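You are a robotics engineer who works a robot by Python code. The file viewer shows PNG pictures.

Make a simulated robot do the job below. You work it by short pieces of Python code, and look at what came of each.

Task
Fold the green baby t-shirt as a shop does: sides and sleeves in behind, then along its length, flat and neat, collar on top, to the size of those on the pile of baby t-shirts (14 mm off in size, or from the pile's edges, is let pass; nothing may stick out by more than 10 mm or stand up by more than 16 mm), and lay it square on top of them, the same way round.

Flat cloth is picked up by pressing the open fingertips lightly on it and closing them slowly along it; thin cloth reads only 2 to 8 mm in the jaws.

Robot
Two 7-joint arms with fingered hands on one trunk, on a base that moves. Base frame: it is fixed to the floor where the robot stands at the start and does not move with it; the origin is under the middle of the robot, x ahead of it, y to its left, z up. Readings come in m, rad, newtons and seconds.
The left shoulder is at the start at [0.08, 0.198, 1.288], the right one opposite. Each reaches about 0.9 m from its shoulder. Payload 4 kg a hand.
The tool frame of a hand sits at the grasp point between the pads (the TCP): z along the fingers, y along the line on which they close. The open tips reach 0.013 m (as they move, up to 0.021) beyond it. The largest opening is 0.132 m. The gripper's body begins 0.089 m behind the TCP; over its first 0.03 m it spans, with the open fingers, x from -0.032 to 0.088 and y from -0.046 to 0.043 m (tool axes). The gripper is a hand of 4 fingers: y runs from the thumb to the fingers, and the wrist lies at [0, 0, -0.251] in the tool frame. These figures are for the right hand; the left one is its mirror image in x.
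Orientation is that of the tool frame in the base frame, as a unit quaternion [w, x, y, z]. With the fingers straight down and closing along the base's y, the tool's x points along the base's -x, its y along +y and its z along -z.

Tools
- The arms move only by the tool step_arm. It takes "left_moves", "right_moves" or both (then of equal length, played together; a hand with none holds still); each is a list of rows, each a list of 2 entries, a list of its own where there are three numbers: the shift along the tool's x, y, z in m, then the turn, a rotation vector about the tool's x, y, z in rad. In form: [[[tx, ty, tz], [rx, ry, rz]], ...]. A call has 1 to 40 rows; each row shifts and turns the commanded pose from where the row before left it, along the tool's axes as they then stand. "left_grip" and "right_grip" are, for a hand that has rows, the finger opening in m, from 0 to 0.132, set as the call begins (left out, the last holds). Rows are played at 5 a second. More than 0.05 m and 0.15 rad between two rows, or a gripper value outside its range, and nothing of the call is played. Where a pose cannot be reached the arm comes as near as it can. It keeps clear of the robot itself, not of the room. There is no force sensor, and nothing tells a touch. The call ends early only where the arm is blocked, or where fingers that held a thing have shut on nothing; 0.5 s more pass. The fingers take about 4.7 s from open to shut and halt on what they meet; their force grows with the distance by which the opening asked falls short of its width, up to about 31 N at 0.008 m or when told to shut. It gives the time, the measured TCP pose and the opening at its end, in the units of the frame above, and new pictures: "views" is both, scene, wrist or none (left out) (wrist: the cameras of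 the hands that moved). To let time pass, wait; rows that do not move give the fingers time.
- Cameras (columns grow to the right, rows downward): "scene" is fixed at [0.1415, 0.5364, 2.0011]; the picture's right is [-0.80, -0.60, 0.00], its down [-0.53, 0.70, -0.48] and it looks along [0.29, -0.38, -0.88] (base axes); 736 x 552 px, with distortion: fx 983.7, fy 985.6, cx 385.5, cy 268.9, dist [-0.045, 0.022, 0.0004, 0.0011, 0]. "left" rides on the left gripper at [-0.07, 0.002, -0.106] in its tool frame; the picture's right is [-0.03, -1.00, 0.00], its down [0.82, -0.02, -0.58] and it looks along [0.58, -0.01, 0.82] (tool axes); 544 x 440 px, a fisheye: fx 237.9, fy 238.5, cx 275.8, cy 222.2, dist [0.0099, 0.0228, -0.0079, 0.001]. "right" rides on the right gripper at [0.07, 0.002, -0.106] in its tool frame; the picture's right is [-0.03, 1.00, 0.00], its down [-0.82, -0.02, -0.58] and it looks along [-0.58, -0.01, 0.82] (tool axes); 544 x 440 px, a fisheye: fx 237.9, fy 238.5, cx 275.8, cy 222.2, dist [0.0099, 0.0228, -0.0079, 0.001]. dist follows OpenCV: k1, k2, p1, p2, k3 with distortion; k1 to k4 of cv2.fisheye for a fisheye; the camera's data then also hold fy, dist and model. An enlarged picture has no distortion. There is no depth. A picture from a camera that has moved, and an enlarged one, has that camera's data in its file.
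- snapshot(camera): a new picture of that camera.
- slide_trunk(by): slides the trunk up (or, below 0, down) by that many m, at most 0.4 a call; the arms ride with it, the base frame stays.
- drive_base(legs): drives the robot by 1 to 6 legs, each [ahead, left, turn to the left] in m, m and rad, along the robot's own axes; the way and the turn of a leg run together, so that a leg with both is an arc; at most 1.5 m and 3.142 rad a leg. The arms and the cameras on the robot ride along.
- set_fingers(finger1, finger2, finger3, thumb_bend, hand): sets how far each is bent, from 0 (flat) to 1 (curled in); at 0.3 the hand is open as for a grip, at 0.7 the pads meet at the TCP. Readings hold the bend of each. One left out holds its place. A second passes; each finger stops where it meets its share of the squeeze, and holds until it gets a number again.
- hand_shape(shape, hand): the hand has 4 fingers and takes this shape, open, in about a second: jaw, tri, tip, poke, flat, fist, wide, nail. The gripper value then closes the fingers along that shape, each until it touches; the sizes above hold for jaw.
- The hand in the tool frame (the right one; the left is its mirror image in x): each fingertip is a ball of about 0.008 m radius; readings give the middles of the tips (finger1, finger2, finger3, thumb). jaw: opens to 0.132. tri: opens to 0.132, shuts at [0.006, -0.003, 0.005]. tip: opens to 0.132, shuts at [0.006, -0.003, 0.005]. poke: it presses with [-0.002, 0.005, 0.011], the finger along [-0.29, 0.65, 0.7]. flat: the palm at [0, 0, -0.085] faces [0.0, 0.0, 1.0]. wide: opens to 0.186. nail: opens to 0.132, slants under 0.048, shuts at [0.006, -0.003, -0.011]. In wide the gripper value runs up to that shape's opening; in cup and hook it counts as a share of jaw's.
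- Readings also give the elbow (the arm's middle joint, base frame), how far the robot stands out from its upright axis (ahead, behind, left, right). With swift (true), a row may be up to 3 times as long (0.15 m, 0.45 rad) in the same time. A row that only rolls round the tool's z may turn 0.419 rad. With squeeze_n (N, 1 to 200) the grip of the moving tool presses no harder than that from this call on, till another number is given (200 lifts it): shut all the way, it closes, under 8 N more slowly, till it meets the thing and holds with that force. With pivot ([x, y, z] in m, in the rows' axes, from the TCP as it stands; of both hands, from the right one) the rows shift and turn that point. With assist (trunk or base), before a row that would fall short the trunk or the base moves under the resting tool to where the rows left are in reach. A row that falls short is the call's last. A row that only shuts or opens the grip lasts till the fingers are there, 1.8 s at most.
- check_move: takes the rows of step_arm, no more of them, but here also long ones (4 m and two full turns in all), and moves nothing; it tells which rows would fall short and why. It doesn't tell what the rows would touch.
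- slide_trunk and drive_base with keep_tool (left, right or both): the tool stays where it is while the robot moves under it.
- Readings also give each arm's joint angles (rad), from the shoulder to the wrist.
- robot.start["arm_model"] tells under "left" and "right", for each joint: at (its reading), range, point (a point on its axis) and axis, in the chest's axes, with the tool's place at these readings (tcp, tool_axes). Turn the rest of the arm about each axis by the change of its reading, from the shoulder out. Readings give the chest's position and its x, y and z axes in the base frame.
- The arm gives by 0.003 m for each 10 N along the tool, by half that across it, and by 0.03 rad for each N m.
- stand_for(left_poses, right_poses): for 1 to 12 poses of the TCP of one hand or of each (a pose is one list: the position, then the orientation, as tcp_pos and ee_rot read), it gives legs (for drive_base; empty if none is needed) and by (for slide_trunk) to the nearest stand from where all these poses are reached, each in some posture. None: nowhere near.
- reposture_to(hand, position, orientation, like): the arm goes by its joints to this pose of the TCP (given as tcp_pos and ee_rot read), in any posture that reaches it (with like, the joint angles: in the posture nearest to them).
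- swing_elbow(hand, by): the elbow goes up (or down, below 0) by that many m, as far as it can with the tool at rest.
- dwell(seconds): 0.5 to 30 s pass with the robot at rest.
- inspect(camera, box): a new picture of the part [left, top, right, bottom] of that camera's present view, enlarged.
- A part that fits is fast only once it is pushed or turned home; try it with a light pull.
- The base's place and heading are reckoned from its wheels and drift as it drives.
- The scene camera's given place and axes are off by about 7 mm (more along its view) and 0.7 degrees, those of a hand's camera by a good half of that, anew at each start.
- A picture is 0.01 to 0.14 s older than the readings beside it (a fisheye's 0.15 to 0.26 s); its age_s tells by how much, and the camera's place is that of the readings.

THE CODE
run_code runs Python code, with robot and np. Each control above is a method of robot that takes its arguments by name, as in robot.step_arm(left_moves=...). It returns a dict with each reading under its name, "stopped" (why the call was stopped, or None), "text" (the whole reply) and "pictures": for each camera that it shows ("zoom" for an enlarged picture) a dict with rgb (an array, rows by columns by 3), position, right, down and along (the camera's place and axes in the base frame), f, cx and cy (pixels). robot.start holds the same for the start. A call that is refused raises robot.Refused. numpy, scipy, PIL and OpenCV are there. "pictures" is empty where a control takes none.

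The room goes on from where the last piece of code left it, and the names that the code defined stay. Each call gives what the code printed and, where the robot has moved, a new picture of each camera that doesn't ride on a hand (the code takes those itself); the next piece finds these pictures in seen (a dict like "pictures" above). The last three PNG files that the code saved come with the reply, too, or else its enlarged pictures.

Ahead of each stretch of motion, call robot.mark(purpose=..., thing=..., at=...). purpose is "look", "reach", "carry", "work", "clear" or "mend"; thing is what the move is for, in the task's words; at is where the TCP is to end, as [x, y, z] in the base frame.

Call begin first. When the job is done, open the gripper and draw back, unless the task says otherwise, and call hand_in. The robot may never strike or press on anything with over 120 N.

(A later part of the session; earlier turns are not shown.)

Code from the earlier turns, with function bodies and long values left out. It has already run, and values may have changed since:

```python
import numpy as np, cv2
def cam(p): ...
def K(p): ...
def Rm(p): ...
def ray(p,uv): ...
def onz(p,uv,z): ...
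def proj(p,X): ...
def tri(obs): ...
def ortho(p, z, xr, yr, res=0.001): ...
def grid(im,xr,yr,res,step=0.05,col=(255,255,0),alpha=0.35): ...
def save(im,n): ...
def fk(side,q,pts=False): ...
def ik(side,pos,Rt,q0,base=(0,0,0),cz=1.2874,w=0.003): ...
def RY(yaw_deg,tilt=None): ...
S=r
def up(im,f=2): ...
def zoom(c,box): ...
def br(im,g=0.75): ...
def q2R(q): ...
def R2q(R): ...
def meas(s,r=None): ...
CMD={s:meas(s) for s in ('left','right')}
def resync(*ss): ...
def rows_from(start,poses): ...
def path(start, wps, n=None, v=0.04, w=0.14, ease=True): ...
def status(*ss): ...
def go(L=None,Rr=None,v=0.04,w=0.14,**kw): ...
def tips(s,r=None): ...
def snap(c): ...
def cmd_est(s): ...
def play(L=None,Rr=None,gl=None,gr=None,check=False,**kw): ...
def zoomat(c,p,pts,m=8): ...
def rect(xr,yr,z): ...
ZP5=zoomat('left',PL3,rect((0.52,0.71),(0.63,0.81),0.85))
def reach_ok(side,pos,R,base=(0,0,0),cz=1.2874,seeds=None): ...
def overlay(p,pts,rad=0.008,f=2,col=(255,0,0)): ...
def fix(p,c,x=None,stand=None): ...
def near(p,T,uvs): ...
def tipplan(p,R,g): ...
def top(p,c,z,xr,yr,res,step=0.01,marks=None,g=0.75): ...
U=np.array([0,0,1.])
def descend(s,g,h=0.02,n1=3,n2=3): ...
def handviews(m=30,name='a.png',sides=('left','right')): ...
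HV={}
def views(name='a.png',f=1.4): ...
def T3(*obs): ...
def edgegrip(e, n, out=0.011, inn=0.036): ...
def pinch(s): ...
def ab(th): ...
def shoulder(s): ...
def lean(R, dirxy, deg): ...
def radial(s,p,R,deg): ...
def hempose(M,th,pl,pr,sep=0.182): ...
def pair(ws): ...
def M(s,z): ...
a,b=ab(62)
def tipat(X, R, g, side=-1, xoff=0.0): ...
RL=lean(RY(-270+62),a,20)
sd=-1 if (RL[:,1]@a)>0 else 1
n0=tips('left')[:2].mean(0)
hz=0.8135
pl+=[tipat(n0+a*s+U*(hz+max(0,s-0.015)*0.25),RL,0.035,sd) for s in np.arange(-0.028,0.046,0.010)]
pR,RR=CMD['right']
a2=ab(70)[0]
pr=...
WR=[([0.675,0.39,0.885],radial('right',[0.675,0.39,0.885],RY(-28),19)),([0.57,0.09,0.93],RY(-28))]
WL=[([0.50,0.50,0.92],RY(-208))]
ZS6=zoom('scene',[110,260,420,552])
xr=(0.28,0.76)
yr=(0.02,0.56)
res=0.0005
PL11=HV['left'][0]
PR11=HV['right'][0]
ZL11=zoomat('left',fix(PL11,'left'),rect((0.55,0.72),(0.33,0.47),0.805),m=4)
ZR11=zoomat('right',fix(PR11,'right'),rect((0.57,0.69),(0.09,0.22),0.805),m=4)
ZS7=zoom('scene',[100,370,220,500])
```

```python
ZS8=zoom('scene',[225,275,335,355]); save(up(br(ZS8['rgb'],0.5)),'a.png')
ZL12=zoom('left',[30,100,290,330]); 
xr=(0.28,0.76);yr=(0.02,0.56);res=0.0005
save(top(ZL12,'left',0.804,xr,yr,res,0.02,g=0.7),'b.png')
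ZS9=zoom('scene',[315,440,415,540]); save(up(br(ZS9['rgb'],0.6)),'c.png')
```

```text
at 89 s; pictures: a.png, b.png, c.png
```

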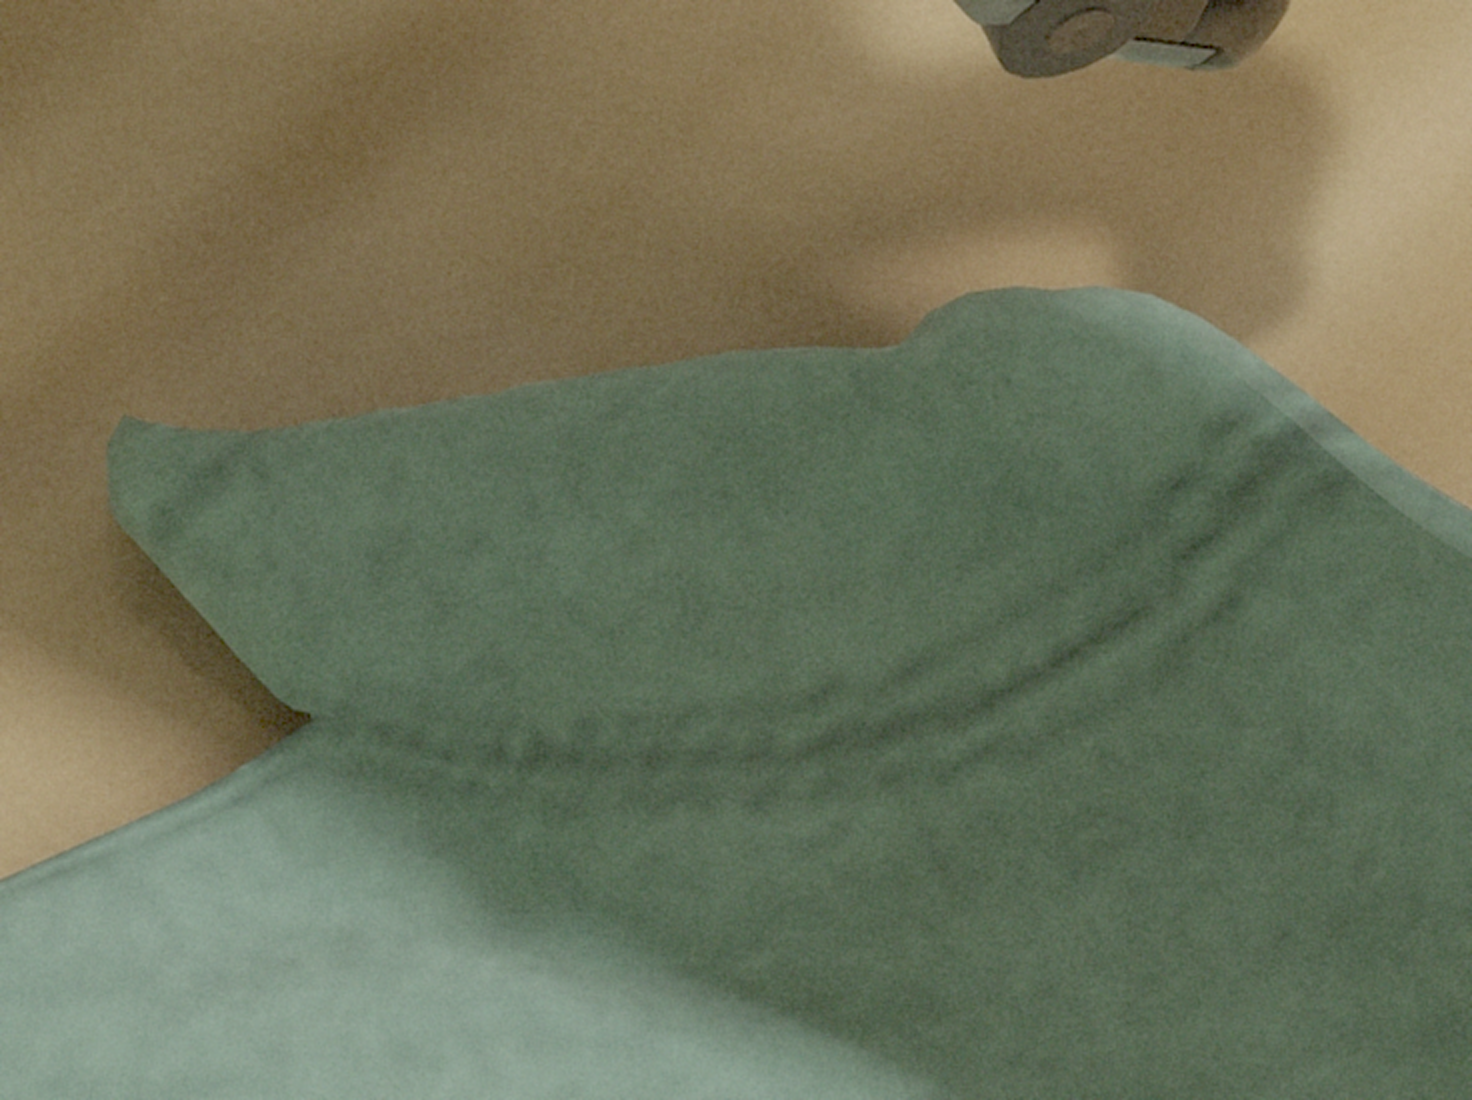

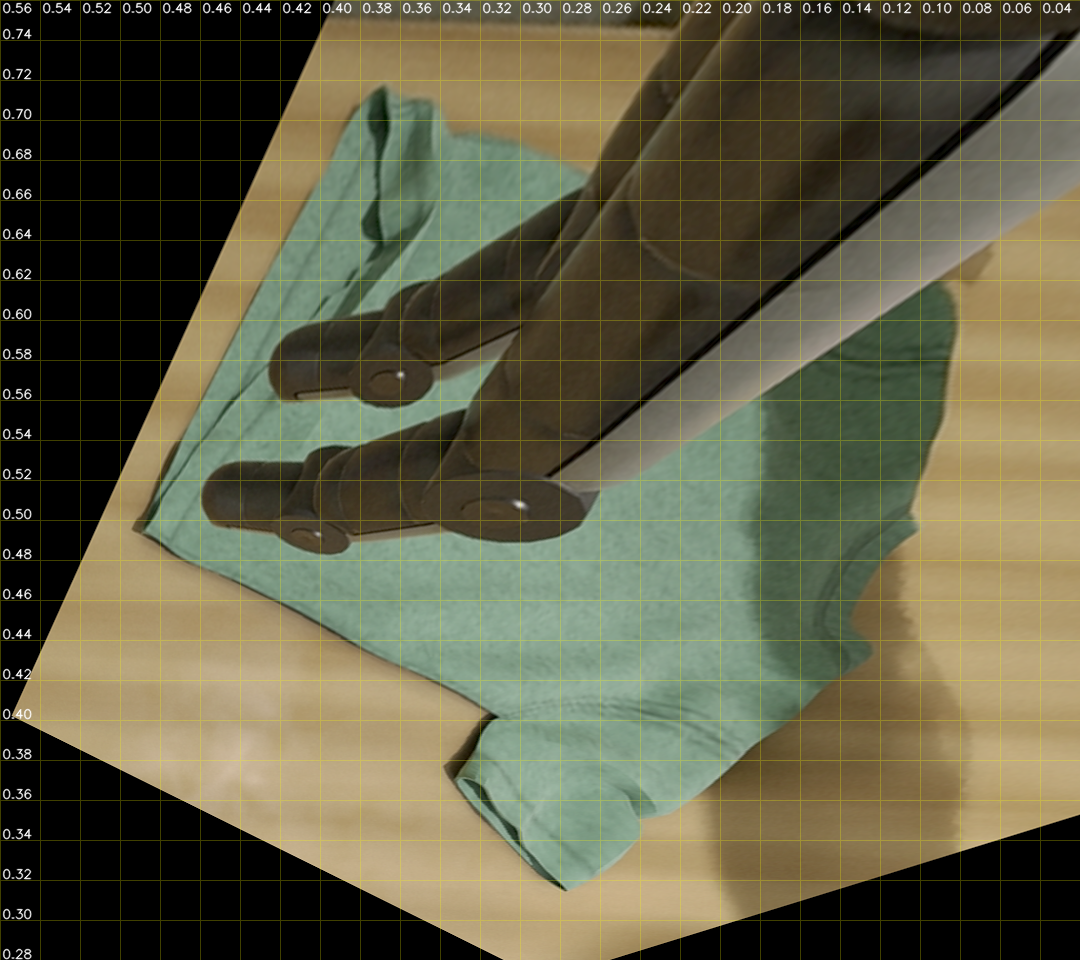

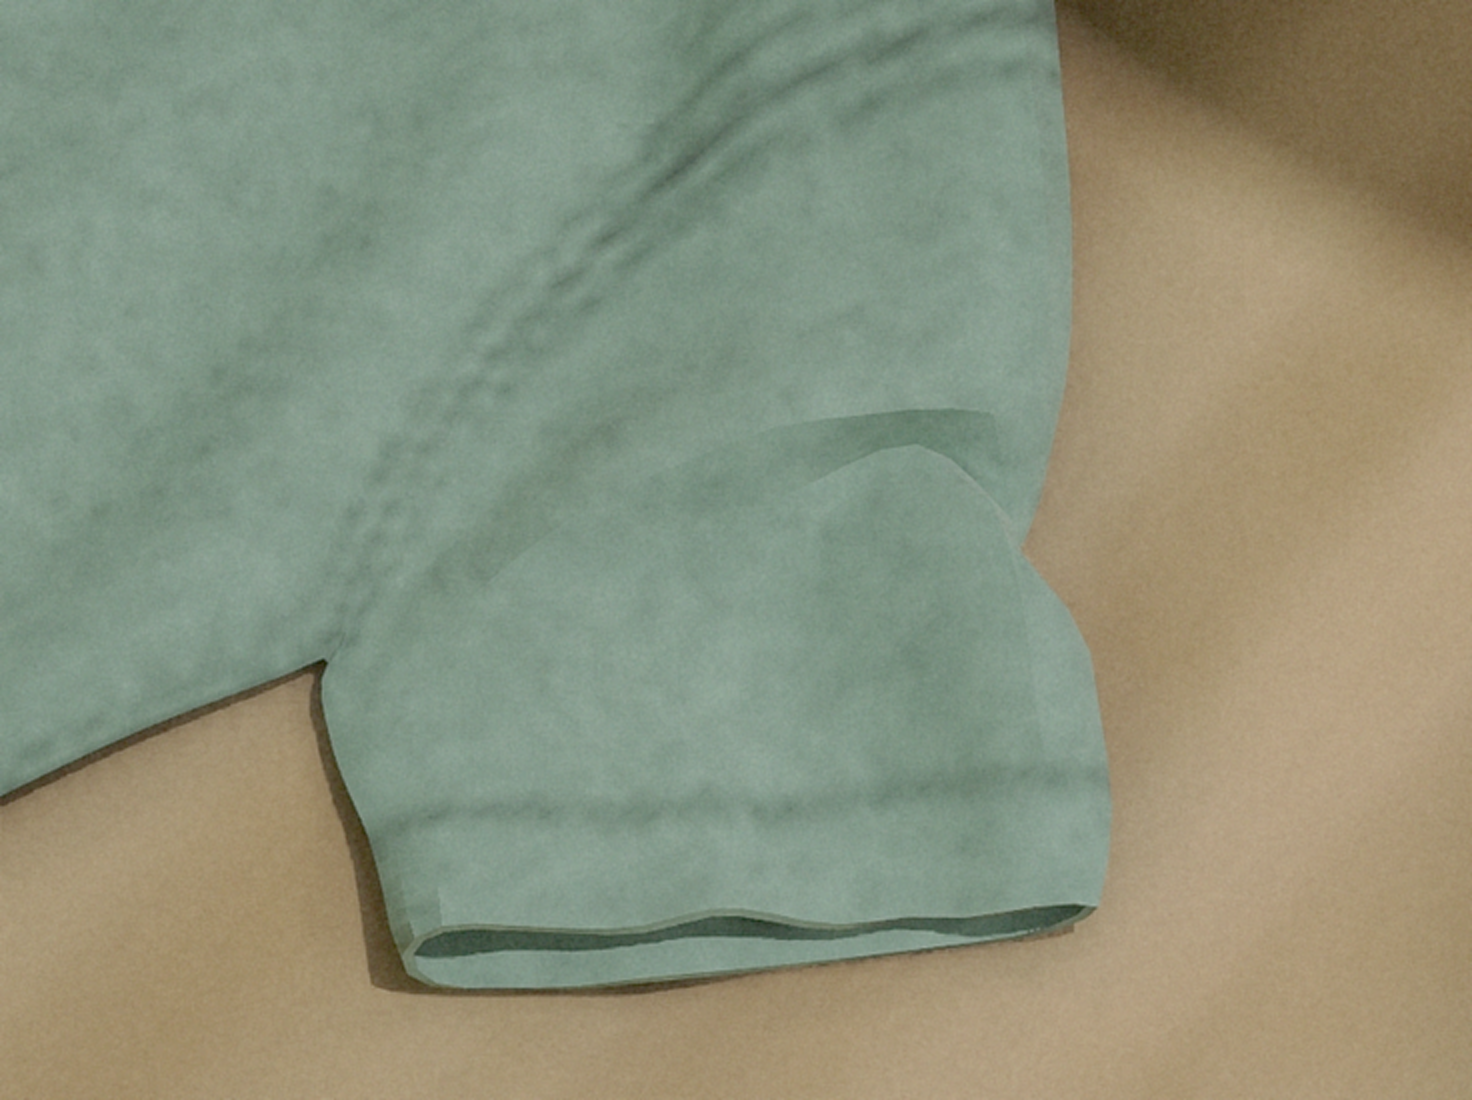

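```python
z=zoom('scene',[420,340,720,552]); im=up(br(z['rgb'],0.45))
for X,col in (([0.30,0.02,0],(255,0,0)),([0.34,0.02,0],(0,255,0)),([0.28,0.265,0.25],(0,0,255))):
    u=proj(fix(z,'scene'),X)[0]*2; cv2.circle(im,tuple(int(t) for t in u),8,col,2)
save(im,'a.png')
ZP6=zoomat('left',fix(PL11,'left'),rect((0.52,0.71),(0.63,0.81),0.85),m=4)
xr=(0.49,0.73);yr=(0.60,0.84);res=0.0004
save(np.hstack([top(ZP5,'left',0.850,xr,yr,res,0.02),top(ZP6,'left',0.850,xr,yr,res,0.02)]),'b.png')
save(up(br(ZP6['rgb'])),'c.png')
```

```text
at 89 s; pictures: a.png, b.png, c.png
```

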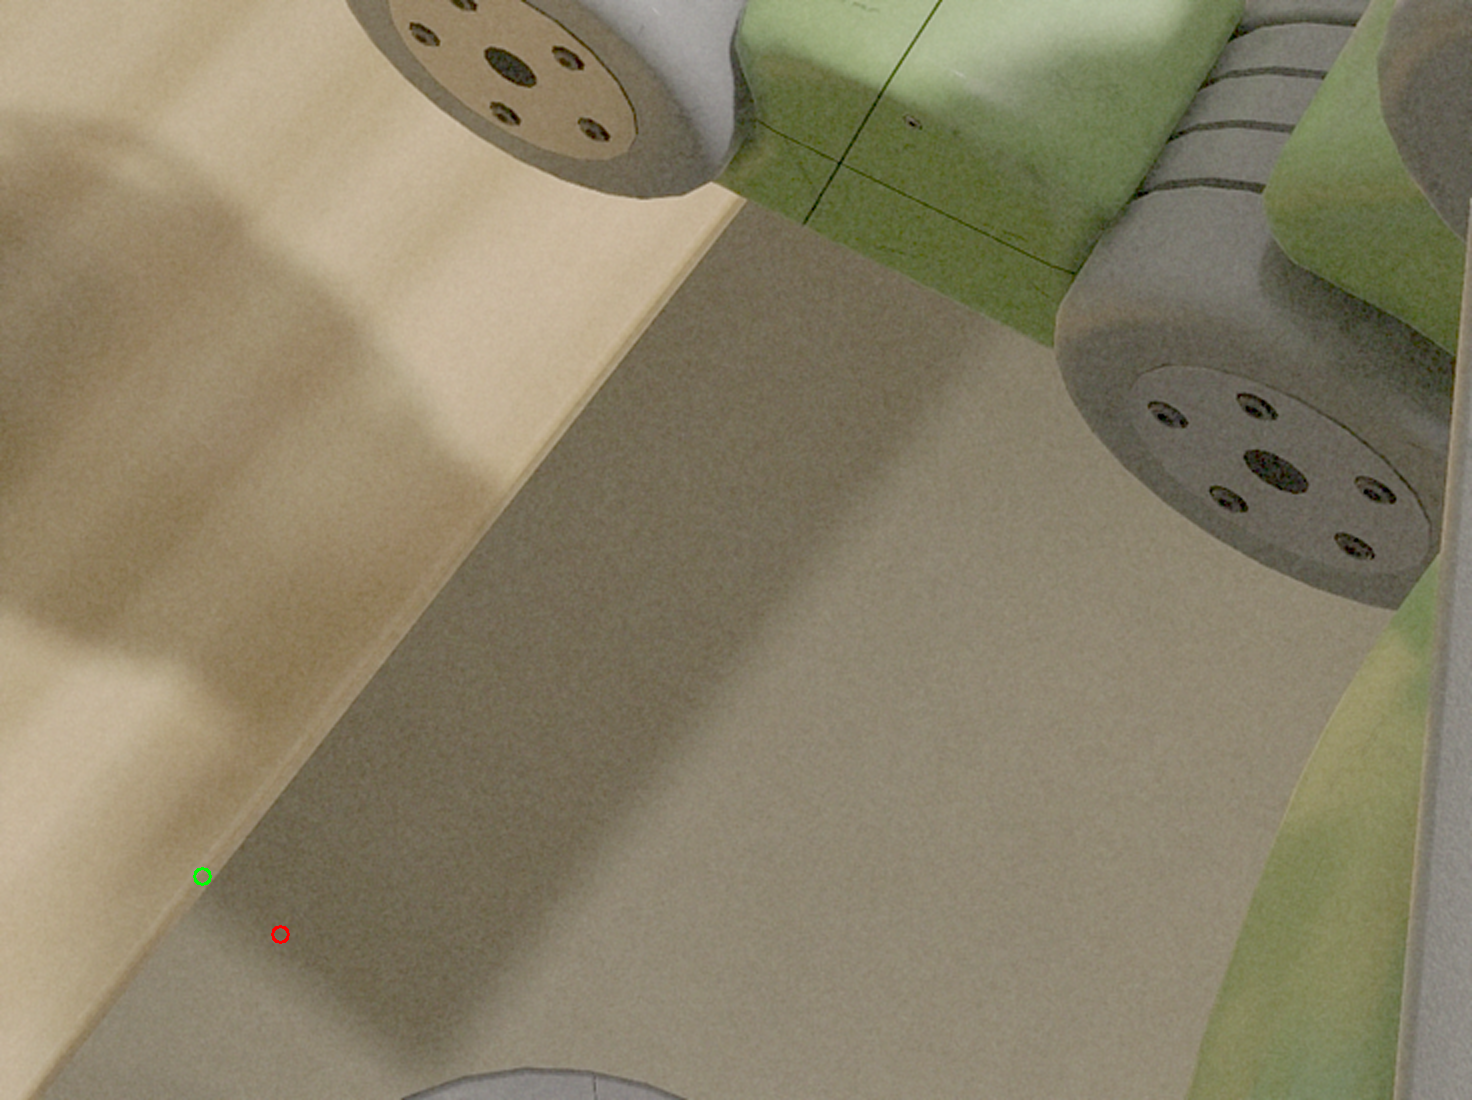

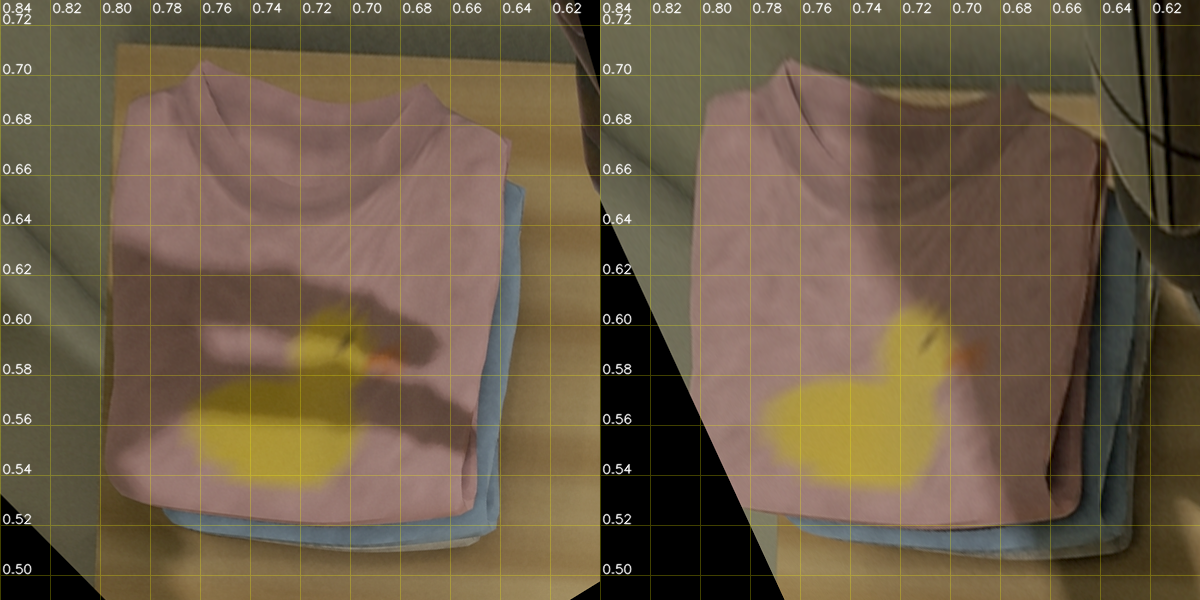

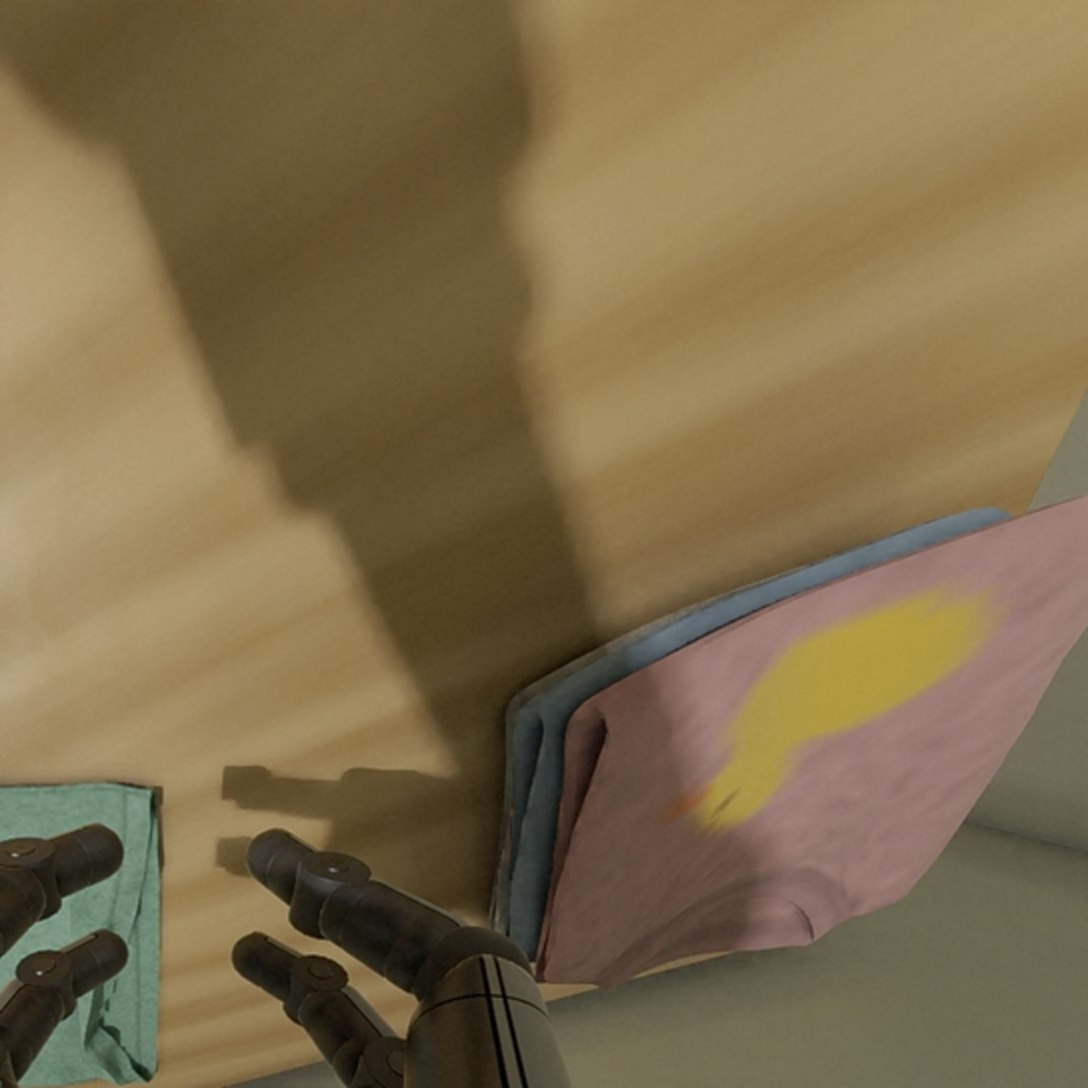

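```python
robot.mark(purpose='reach',thing='green baby t-shirt (far sleeve and far hem)',at=[0.64,0.088,0.93])
S=robot.drive_base(legs=[[0.07,0,0]]); print(S['stopped'],S['chest position'],S['chest axes'],S['robot x, y, heading'],S['stands out']); resync(); status()
views('a.png')
PL13=HV['left'][0]; PR13=HV['right'][0]
ZL13=zoomat('left',fix(PL13,'left'),rect((0.58,0.72),(0.33,0.45),0.805),m=4)
ZR13=zoomat('right',fix(PR13,'right'),rect((0.57,0.69),(0.09,0.22),0.805),m=4); save(up(br(ZR13['rgb'],0.55)),'b.png')
xr=(0.56,0.74);res=0.0004
save(np.vstack([np.hstack([top(ZL13,'left',0.804,xr,(0.30,0.48),res,0.02),top(ZR13,'right',0.806,xr,(0.07,0.25),res,0.02,g=0.6)]),np.hstack([top(ZS6,'scene',0.804,xr,(0.30,0.48),res,0.02),top(ZS6,'scene',0.806,xr,(0.07,0.25),res,0.02,g=0.6)])]),'c.png')
```

```text
None [0.0734, 0.266, 1.2902] [[1.0, 0.0048, -0.0037], [-0.0048, 1.0, -0.0001], [0.0037, 0.0001, 1.0]] [0.0698, 0.262, 0.006] [0.63, 0.28, 0.3, 0.28]
t=91.1 left: p=[0.572, 0.5003, 0.9201] err_mm=[0.0, 0.0, 0.0] rot_err=[0.0, 0.0, 0.0] gap=0.0355 bend=[0.6, 0.6, 0.6, 0.59]
t=91.1 right: p=[0.6421, 0.0882, 0.9296] err_mm=[0.0, 0.0, 0.0] rot_err=[0.0, 0.0, 0.0] gap=0.0334 bend=[0.6, 0.59, 0.6, 0.6]
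at 91 s; pictures: scene, a.png, b.png, c.png
```

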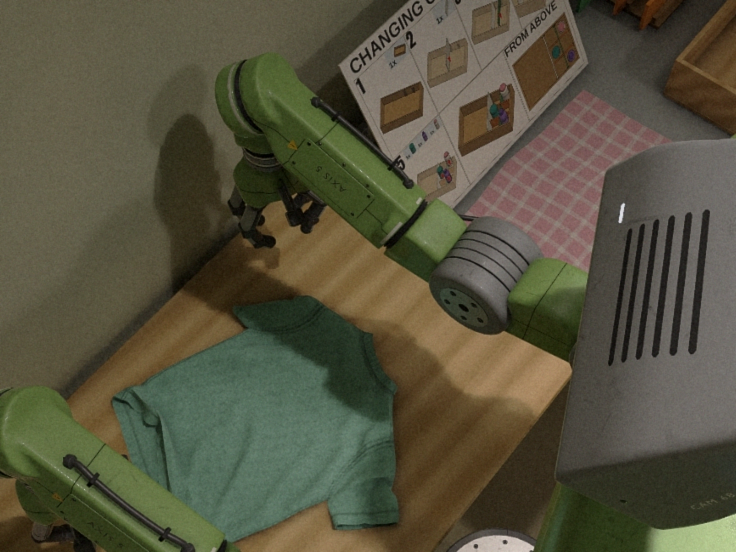

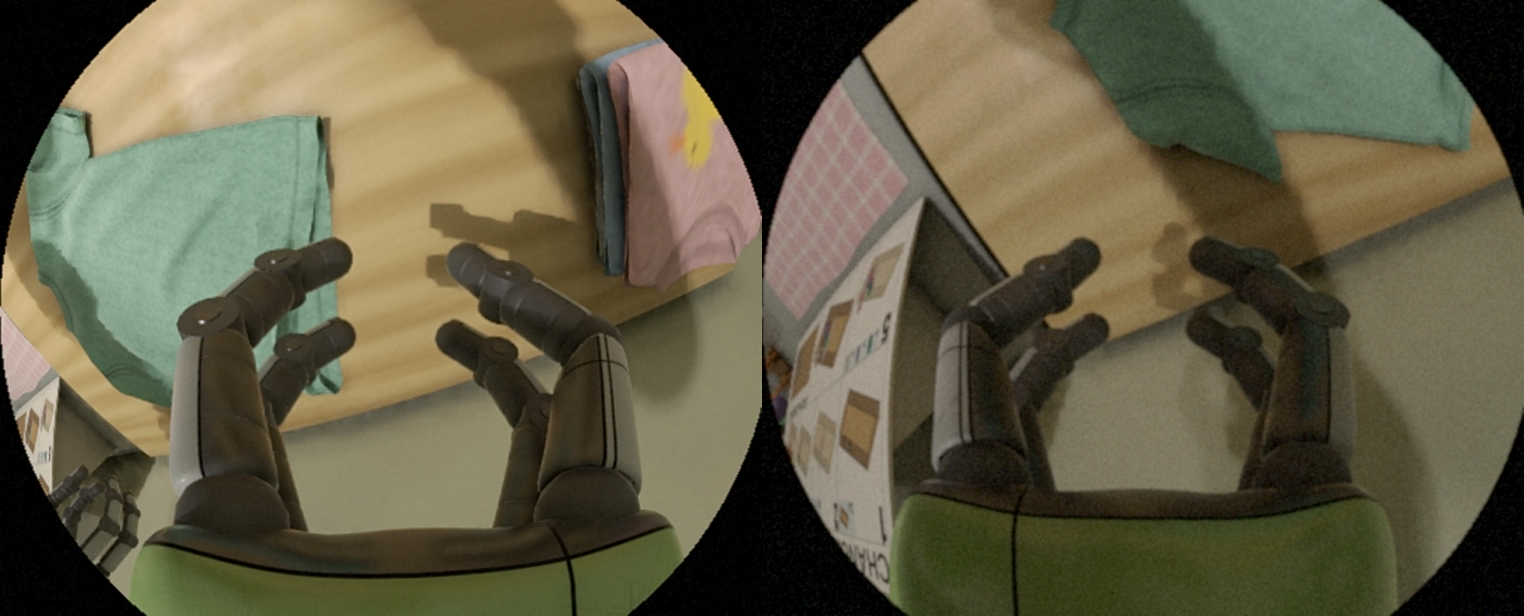

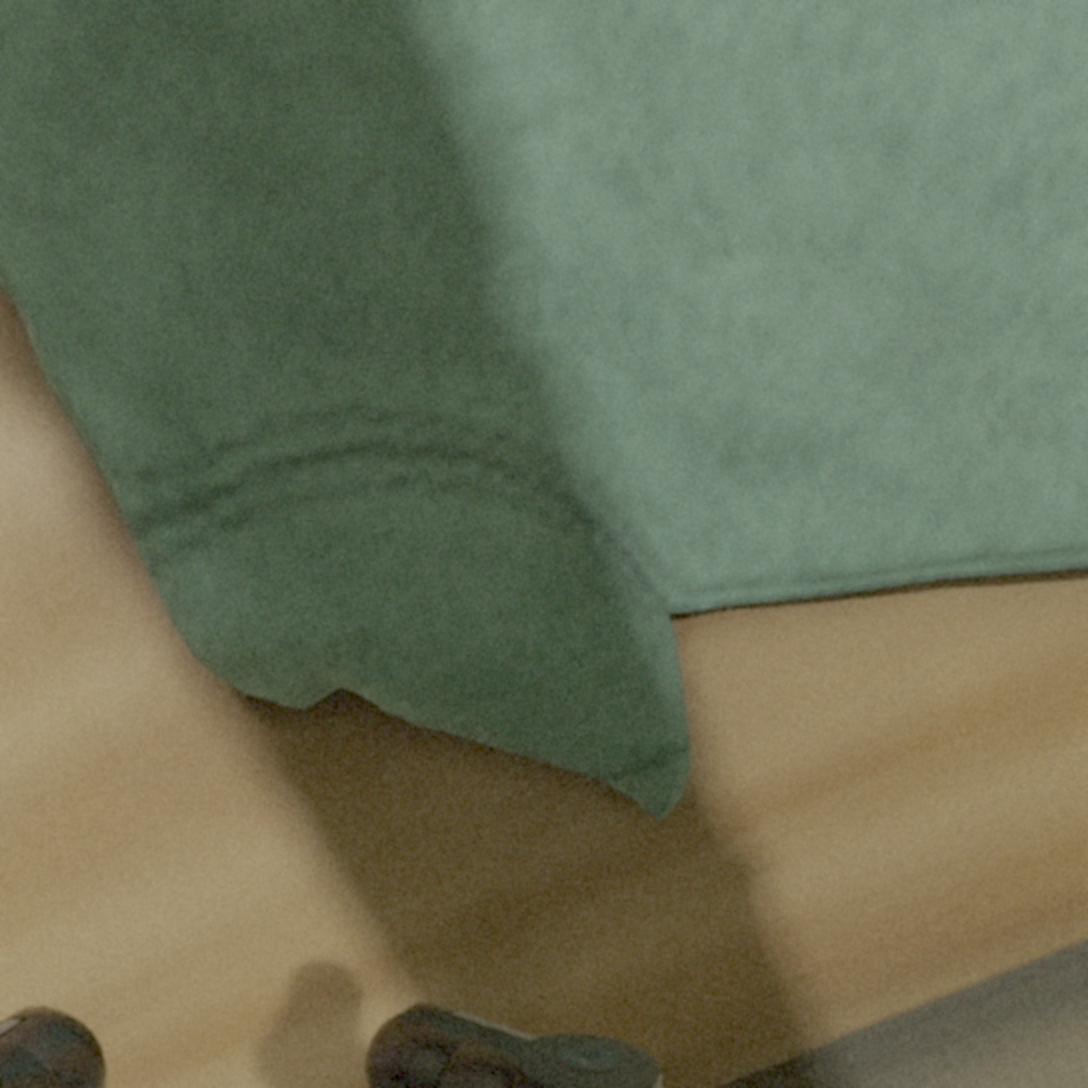

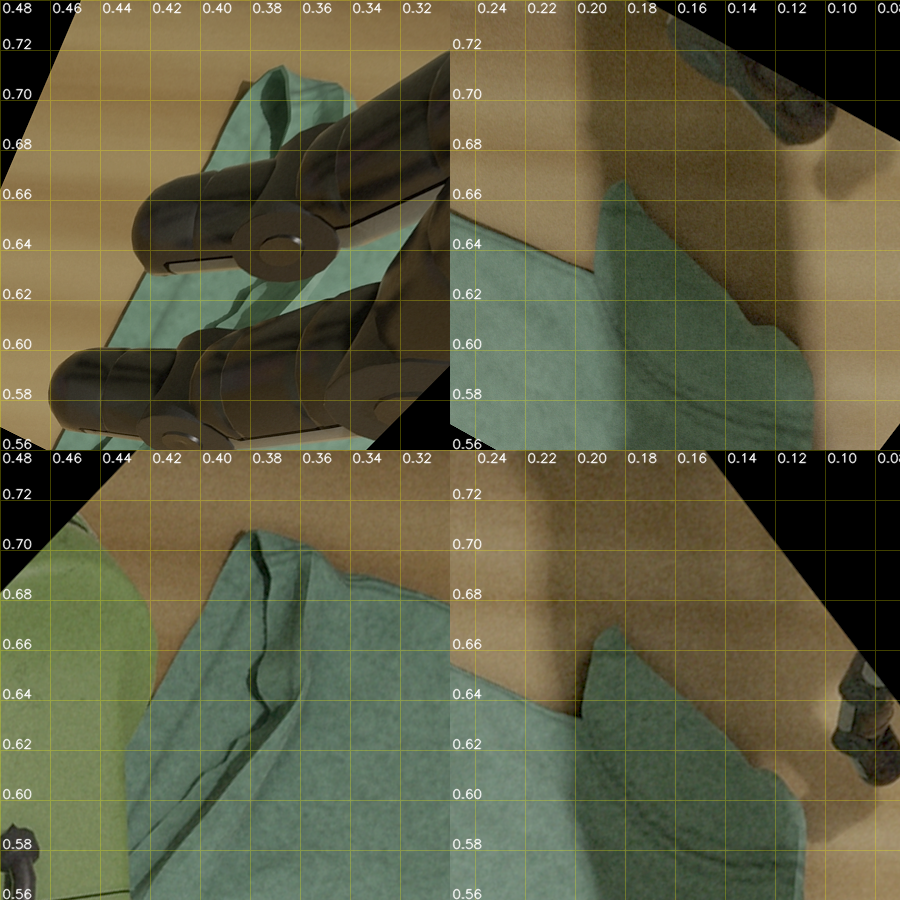

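```python
TH=64.0; a,b=ab(TH); C0=np.array([0.517,0.253,0])
def ST(X): X=np.array(X,float); d=X[...,:2]-C0[:2]; return np.stack([d@a[:2],d@b[:2]],-1)
def XY(s,t,z=0): return C0+a*s+b*t+U*z
resync()
nR=np.array([-0.731,0.682,0]); c,g=edgegrip([0.620,0.138],nR[:2],out=0.011,inn=0.027); print(c,g)
gR=(np.r_[c,0.8145],RY(47)); GR=g
def lowpair(X,R,sgn):
    # TCP pose that puts the middle of one finger pair (tool x sign) at X
    return (np.array(X,float)-R@np.array([sgn*0.018,0,0.005]),R)
def dragpose(k,z):
    R=lean(RY(-270-26*k),ab(90-26*k)[0],18)
    return lowpair(np.array([0.667,0.370,z])+ab(70)[0]*0.023*k,R,1)
d0=dragpose(0,0.8105)
print(tipplan(*d0,0.018))
pl=path(CMD['left'],[(d0[0]+U*0.03,d0[1])],v=0.035); pr=path(CMD['right'],[(gR[0]+U*0.03,gR[1])],v=0.035)
n=max(len(pl),len(pr)); pl=path(CMD['left'],[(d0[0]+U*0.03,d0[1])],n=n); pr=path(CMD['right'],[(gR[0]+U*0.03,gR[1])],n=n)
pl+=[(d0[0]+U*h,d0[1]) for h in (0.015,0.005,0,0)]; pr+=[(gR[0]+U*h,gR[1]) for h in (0.015,0.005,0,0)]
robot.mark(purpose='reach',thing='green baby t-shirt (far sleeve, hem pleat)',at=gR[0].tolist())
play(pl,pr,gl=0.018,gr=GR)
print(tips('left'),tips('right'))
handviews(m=70)
```

```text
[0.614 0.143] 0.022
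[[0.65  0.37  0.81 ]
 [0.684 0.37  0.81 ]
 [0.65  0.404 0.822]
 [0.684 0.404 0.822]]
t=94.4 left: p=[0.6662, 0.3855, 0.822] err_mm=[-0.8, -0.1, 1.2] rot_err=[0.001, 0.0, -0.001] gap=0.0178 bend=[0.65, 0.65, 0.65, 0.65]
t=94.4 right: p=[0.6137, 0.1432, 0.817] err_mm=[-0.5, -0.3, 2.5] rot_err=[-0.001, -0.003, -0.001] gap=0.0225 bend=[0.63, 0.64, 0.64, 0.63]
[[0.649 0.403 0.823]
 [0.65  0.37  0.812]
 [0.683 0.37  0.812]
 [0.683 0.404 0.823]] [[0.588 0.143 0.812]
 [0.612 0.169 0.812]
 [0.64  0.143 0.813]
 [0.614 0.116 0.812]]
at 94 s; pictures: scene, a.png
```

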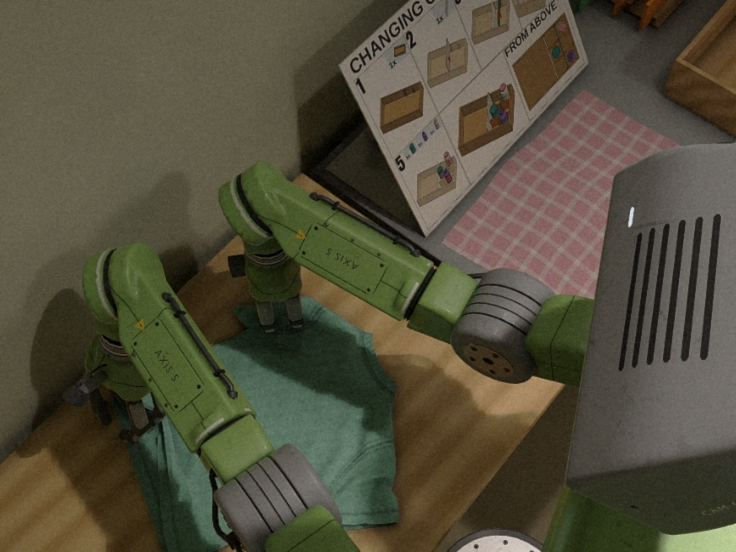

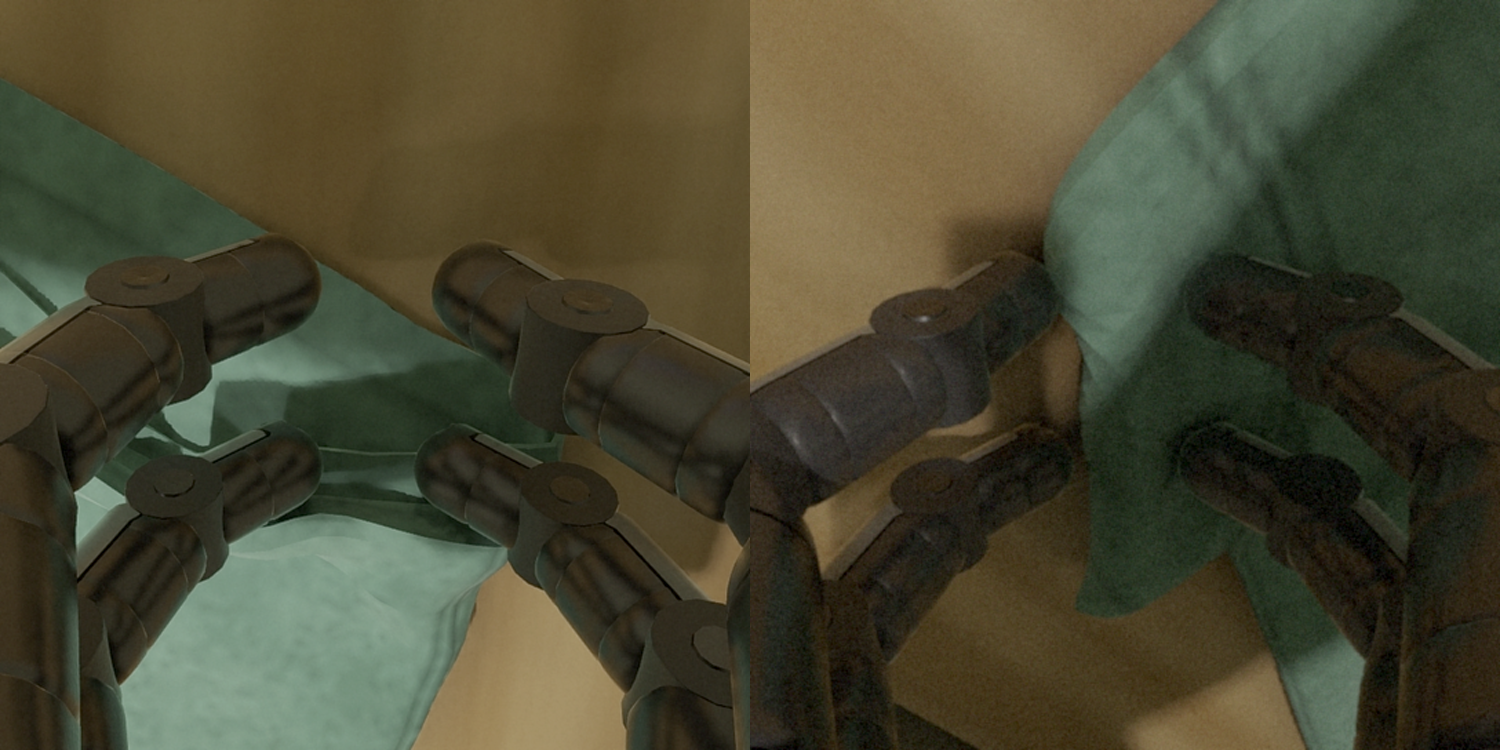

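```python
p=snap('left'); T=tips('left')[[1,2]]; Cn=T-U*0.008
z=zoomat('left',fix(p,'left'),np.r_[T,Cn],m=35)
im=up(br(z['rgb'],0.5))
for u in proj(fix(z,'left'),Cn): cv2.circle(im,tuple(int(t) for t in u*2),5,(255,0,0),2)
save(im,'a.png')
z2=zoom('scene',[100,380,190,460]); im=up(br(z2['rgb'],0.5))
for u in proj(fix(z2,'scene'),Cn): cv2.circle(im,tuple(int(t) for t in u*2),5,(255,0,0),2)
save(im,'b.png')
```

```text
at 94 s; pictures: a.png, b.png
```

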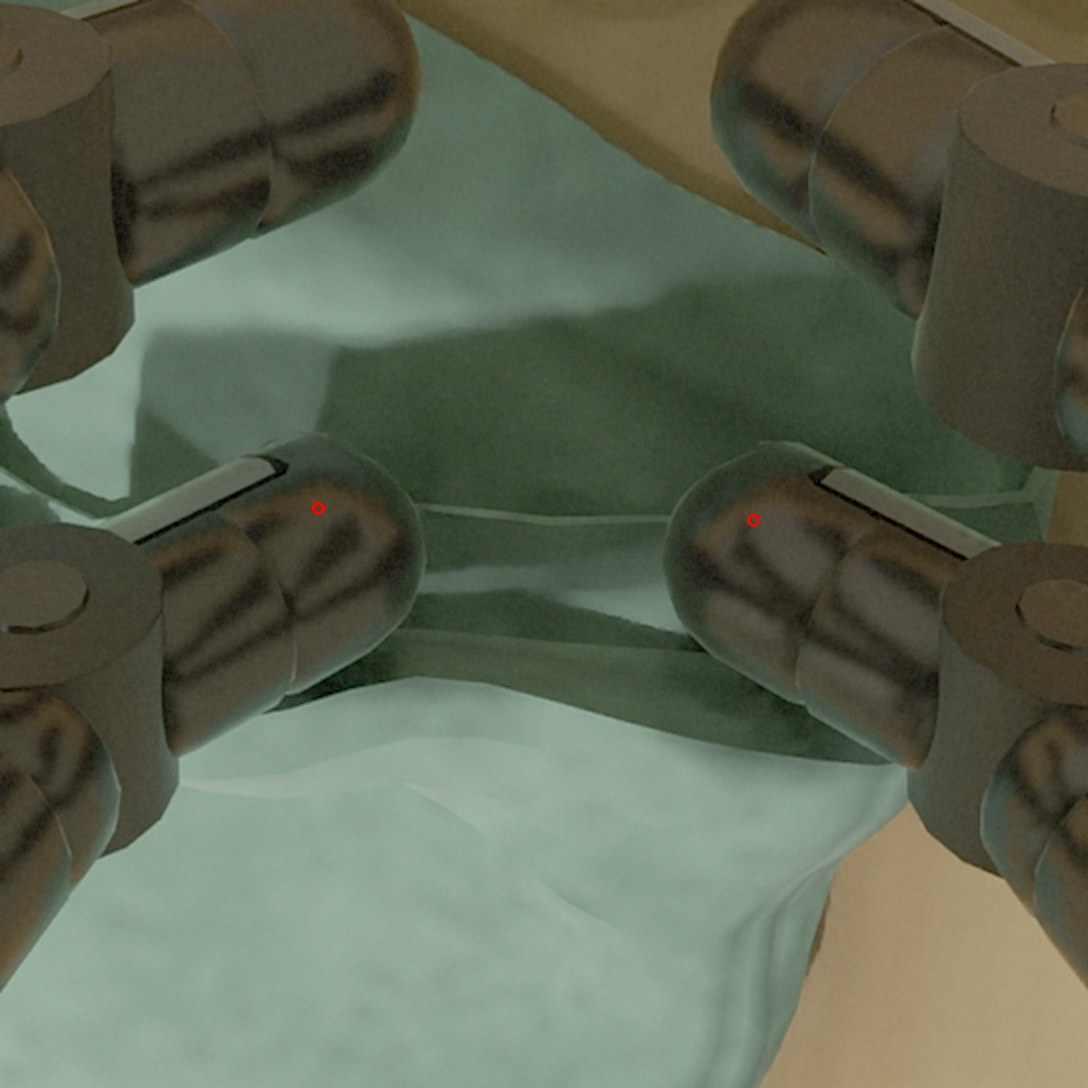

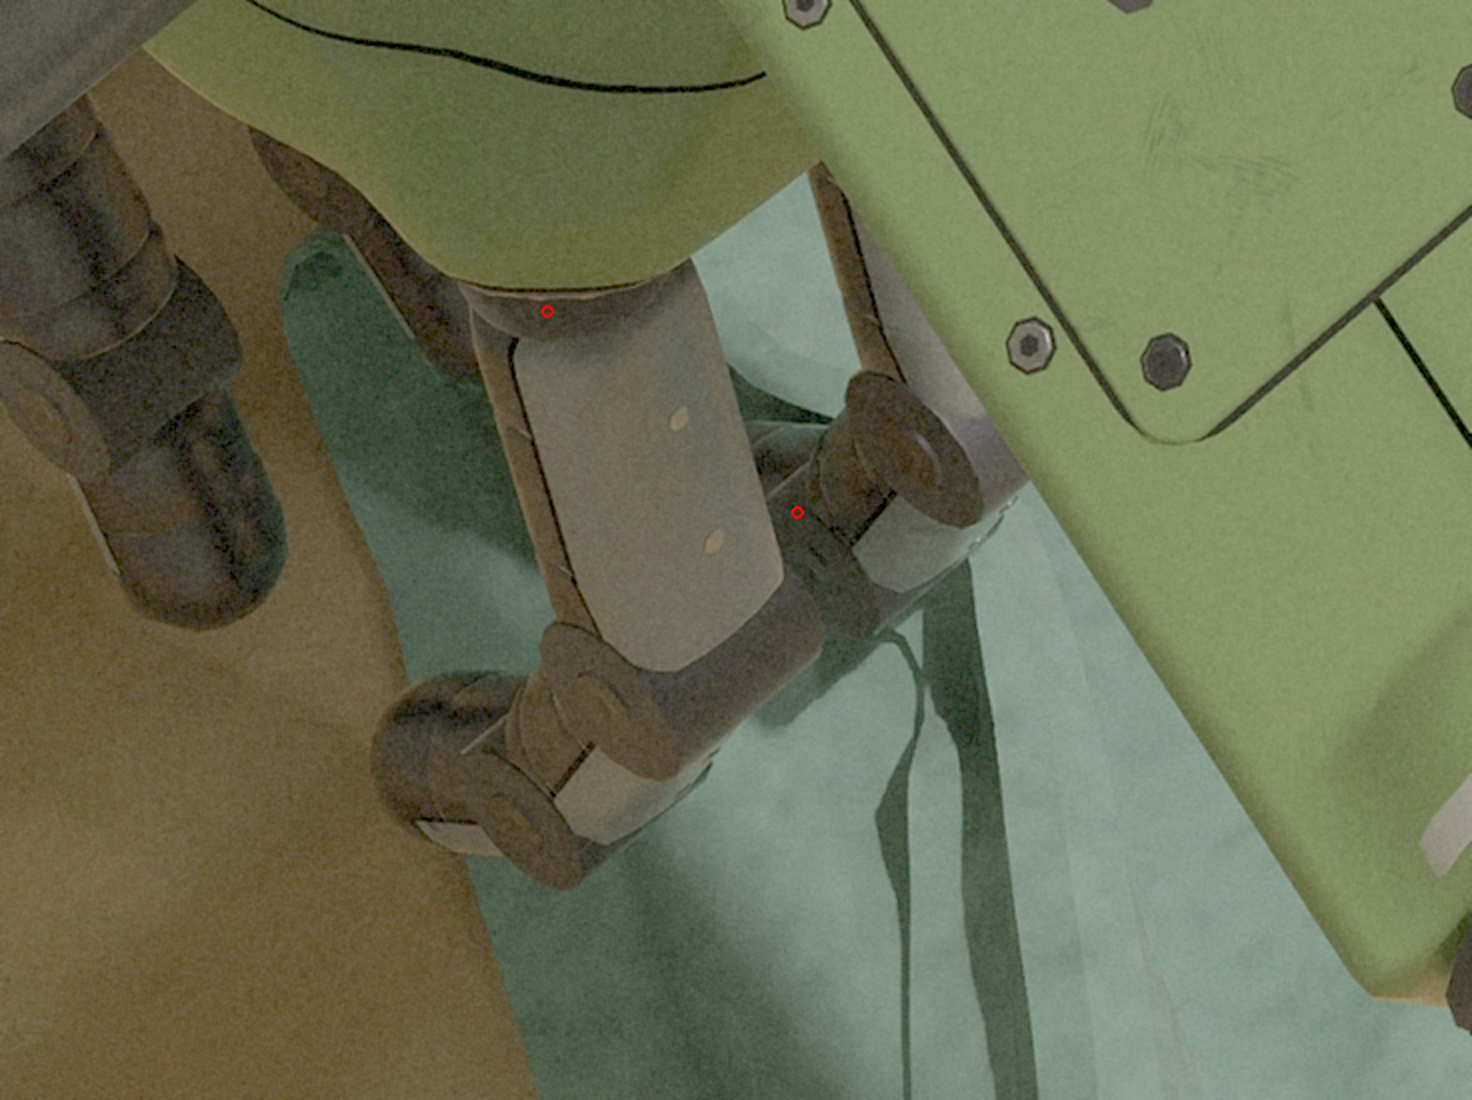

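```python
def dragpose(k,z):
    R=lean(RY(-270-26*k),ab(90-26*k)[0],18)
    return lowpair(np.array([0.667,0.3638,z])+ab(70)[0]*0.026*k,R,1)
pl=[(d0[0]+U*0.006,d0[1]),dragpose(0,0.8165),dragpose(0,0.812),dragpose(0,0.8105)]+[dragpose(k,0.8105) for k in np.linspace(0,1,8)[1:]]+[dragpose(1,0.8105),dragpose(1,0.82)]
hov=(np.array([0.672,0.358,0.862]),RY(-296))
pl+=path(pl[-1],[hov],v=0.02)
robot.mark(purpose='work',thing='green baby t-shirt (smooth the hem)',at=hov[0].tolist())
play(pl,None,gl=0.018)
p=snap('left'); z=zoomat('left',fix(p,'left'),rect((0.58,0.73),(0.31,0.44),0.804),m=4); ZL14=z
save(up(br(z['rgb'],0.6)),'a.png'); save(top(z,'left',0.804,(0.56,0.74),(0.28,0.46),0.0002,0.01),'b.png')
```

```text
t=98.6 left: p=[0.6721, 0.3583, 0.862] err_mm=[0.1, 0.3, 0.0] rot_err=[0.004, -0.002, 0.0] gap=0.0172 bend=[0.65, 0.64, 0.64, 0.65]
at 99 s; pictures: scene, a.png, b.png
```

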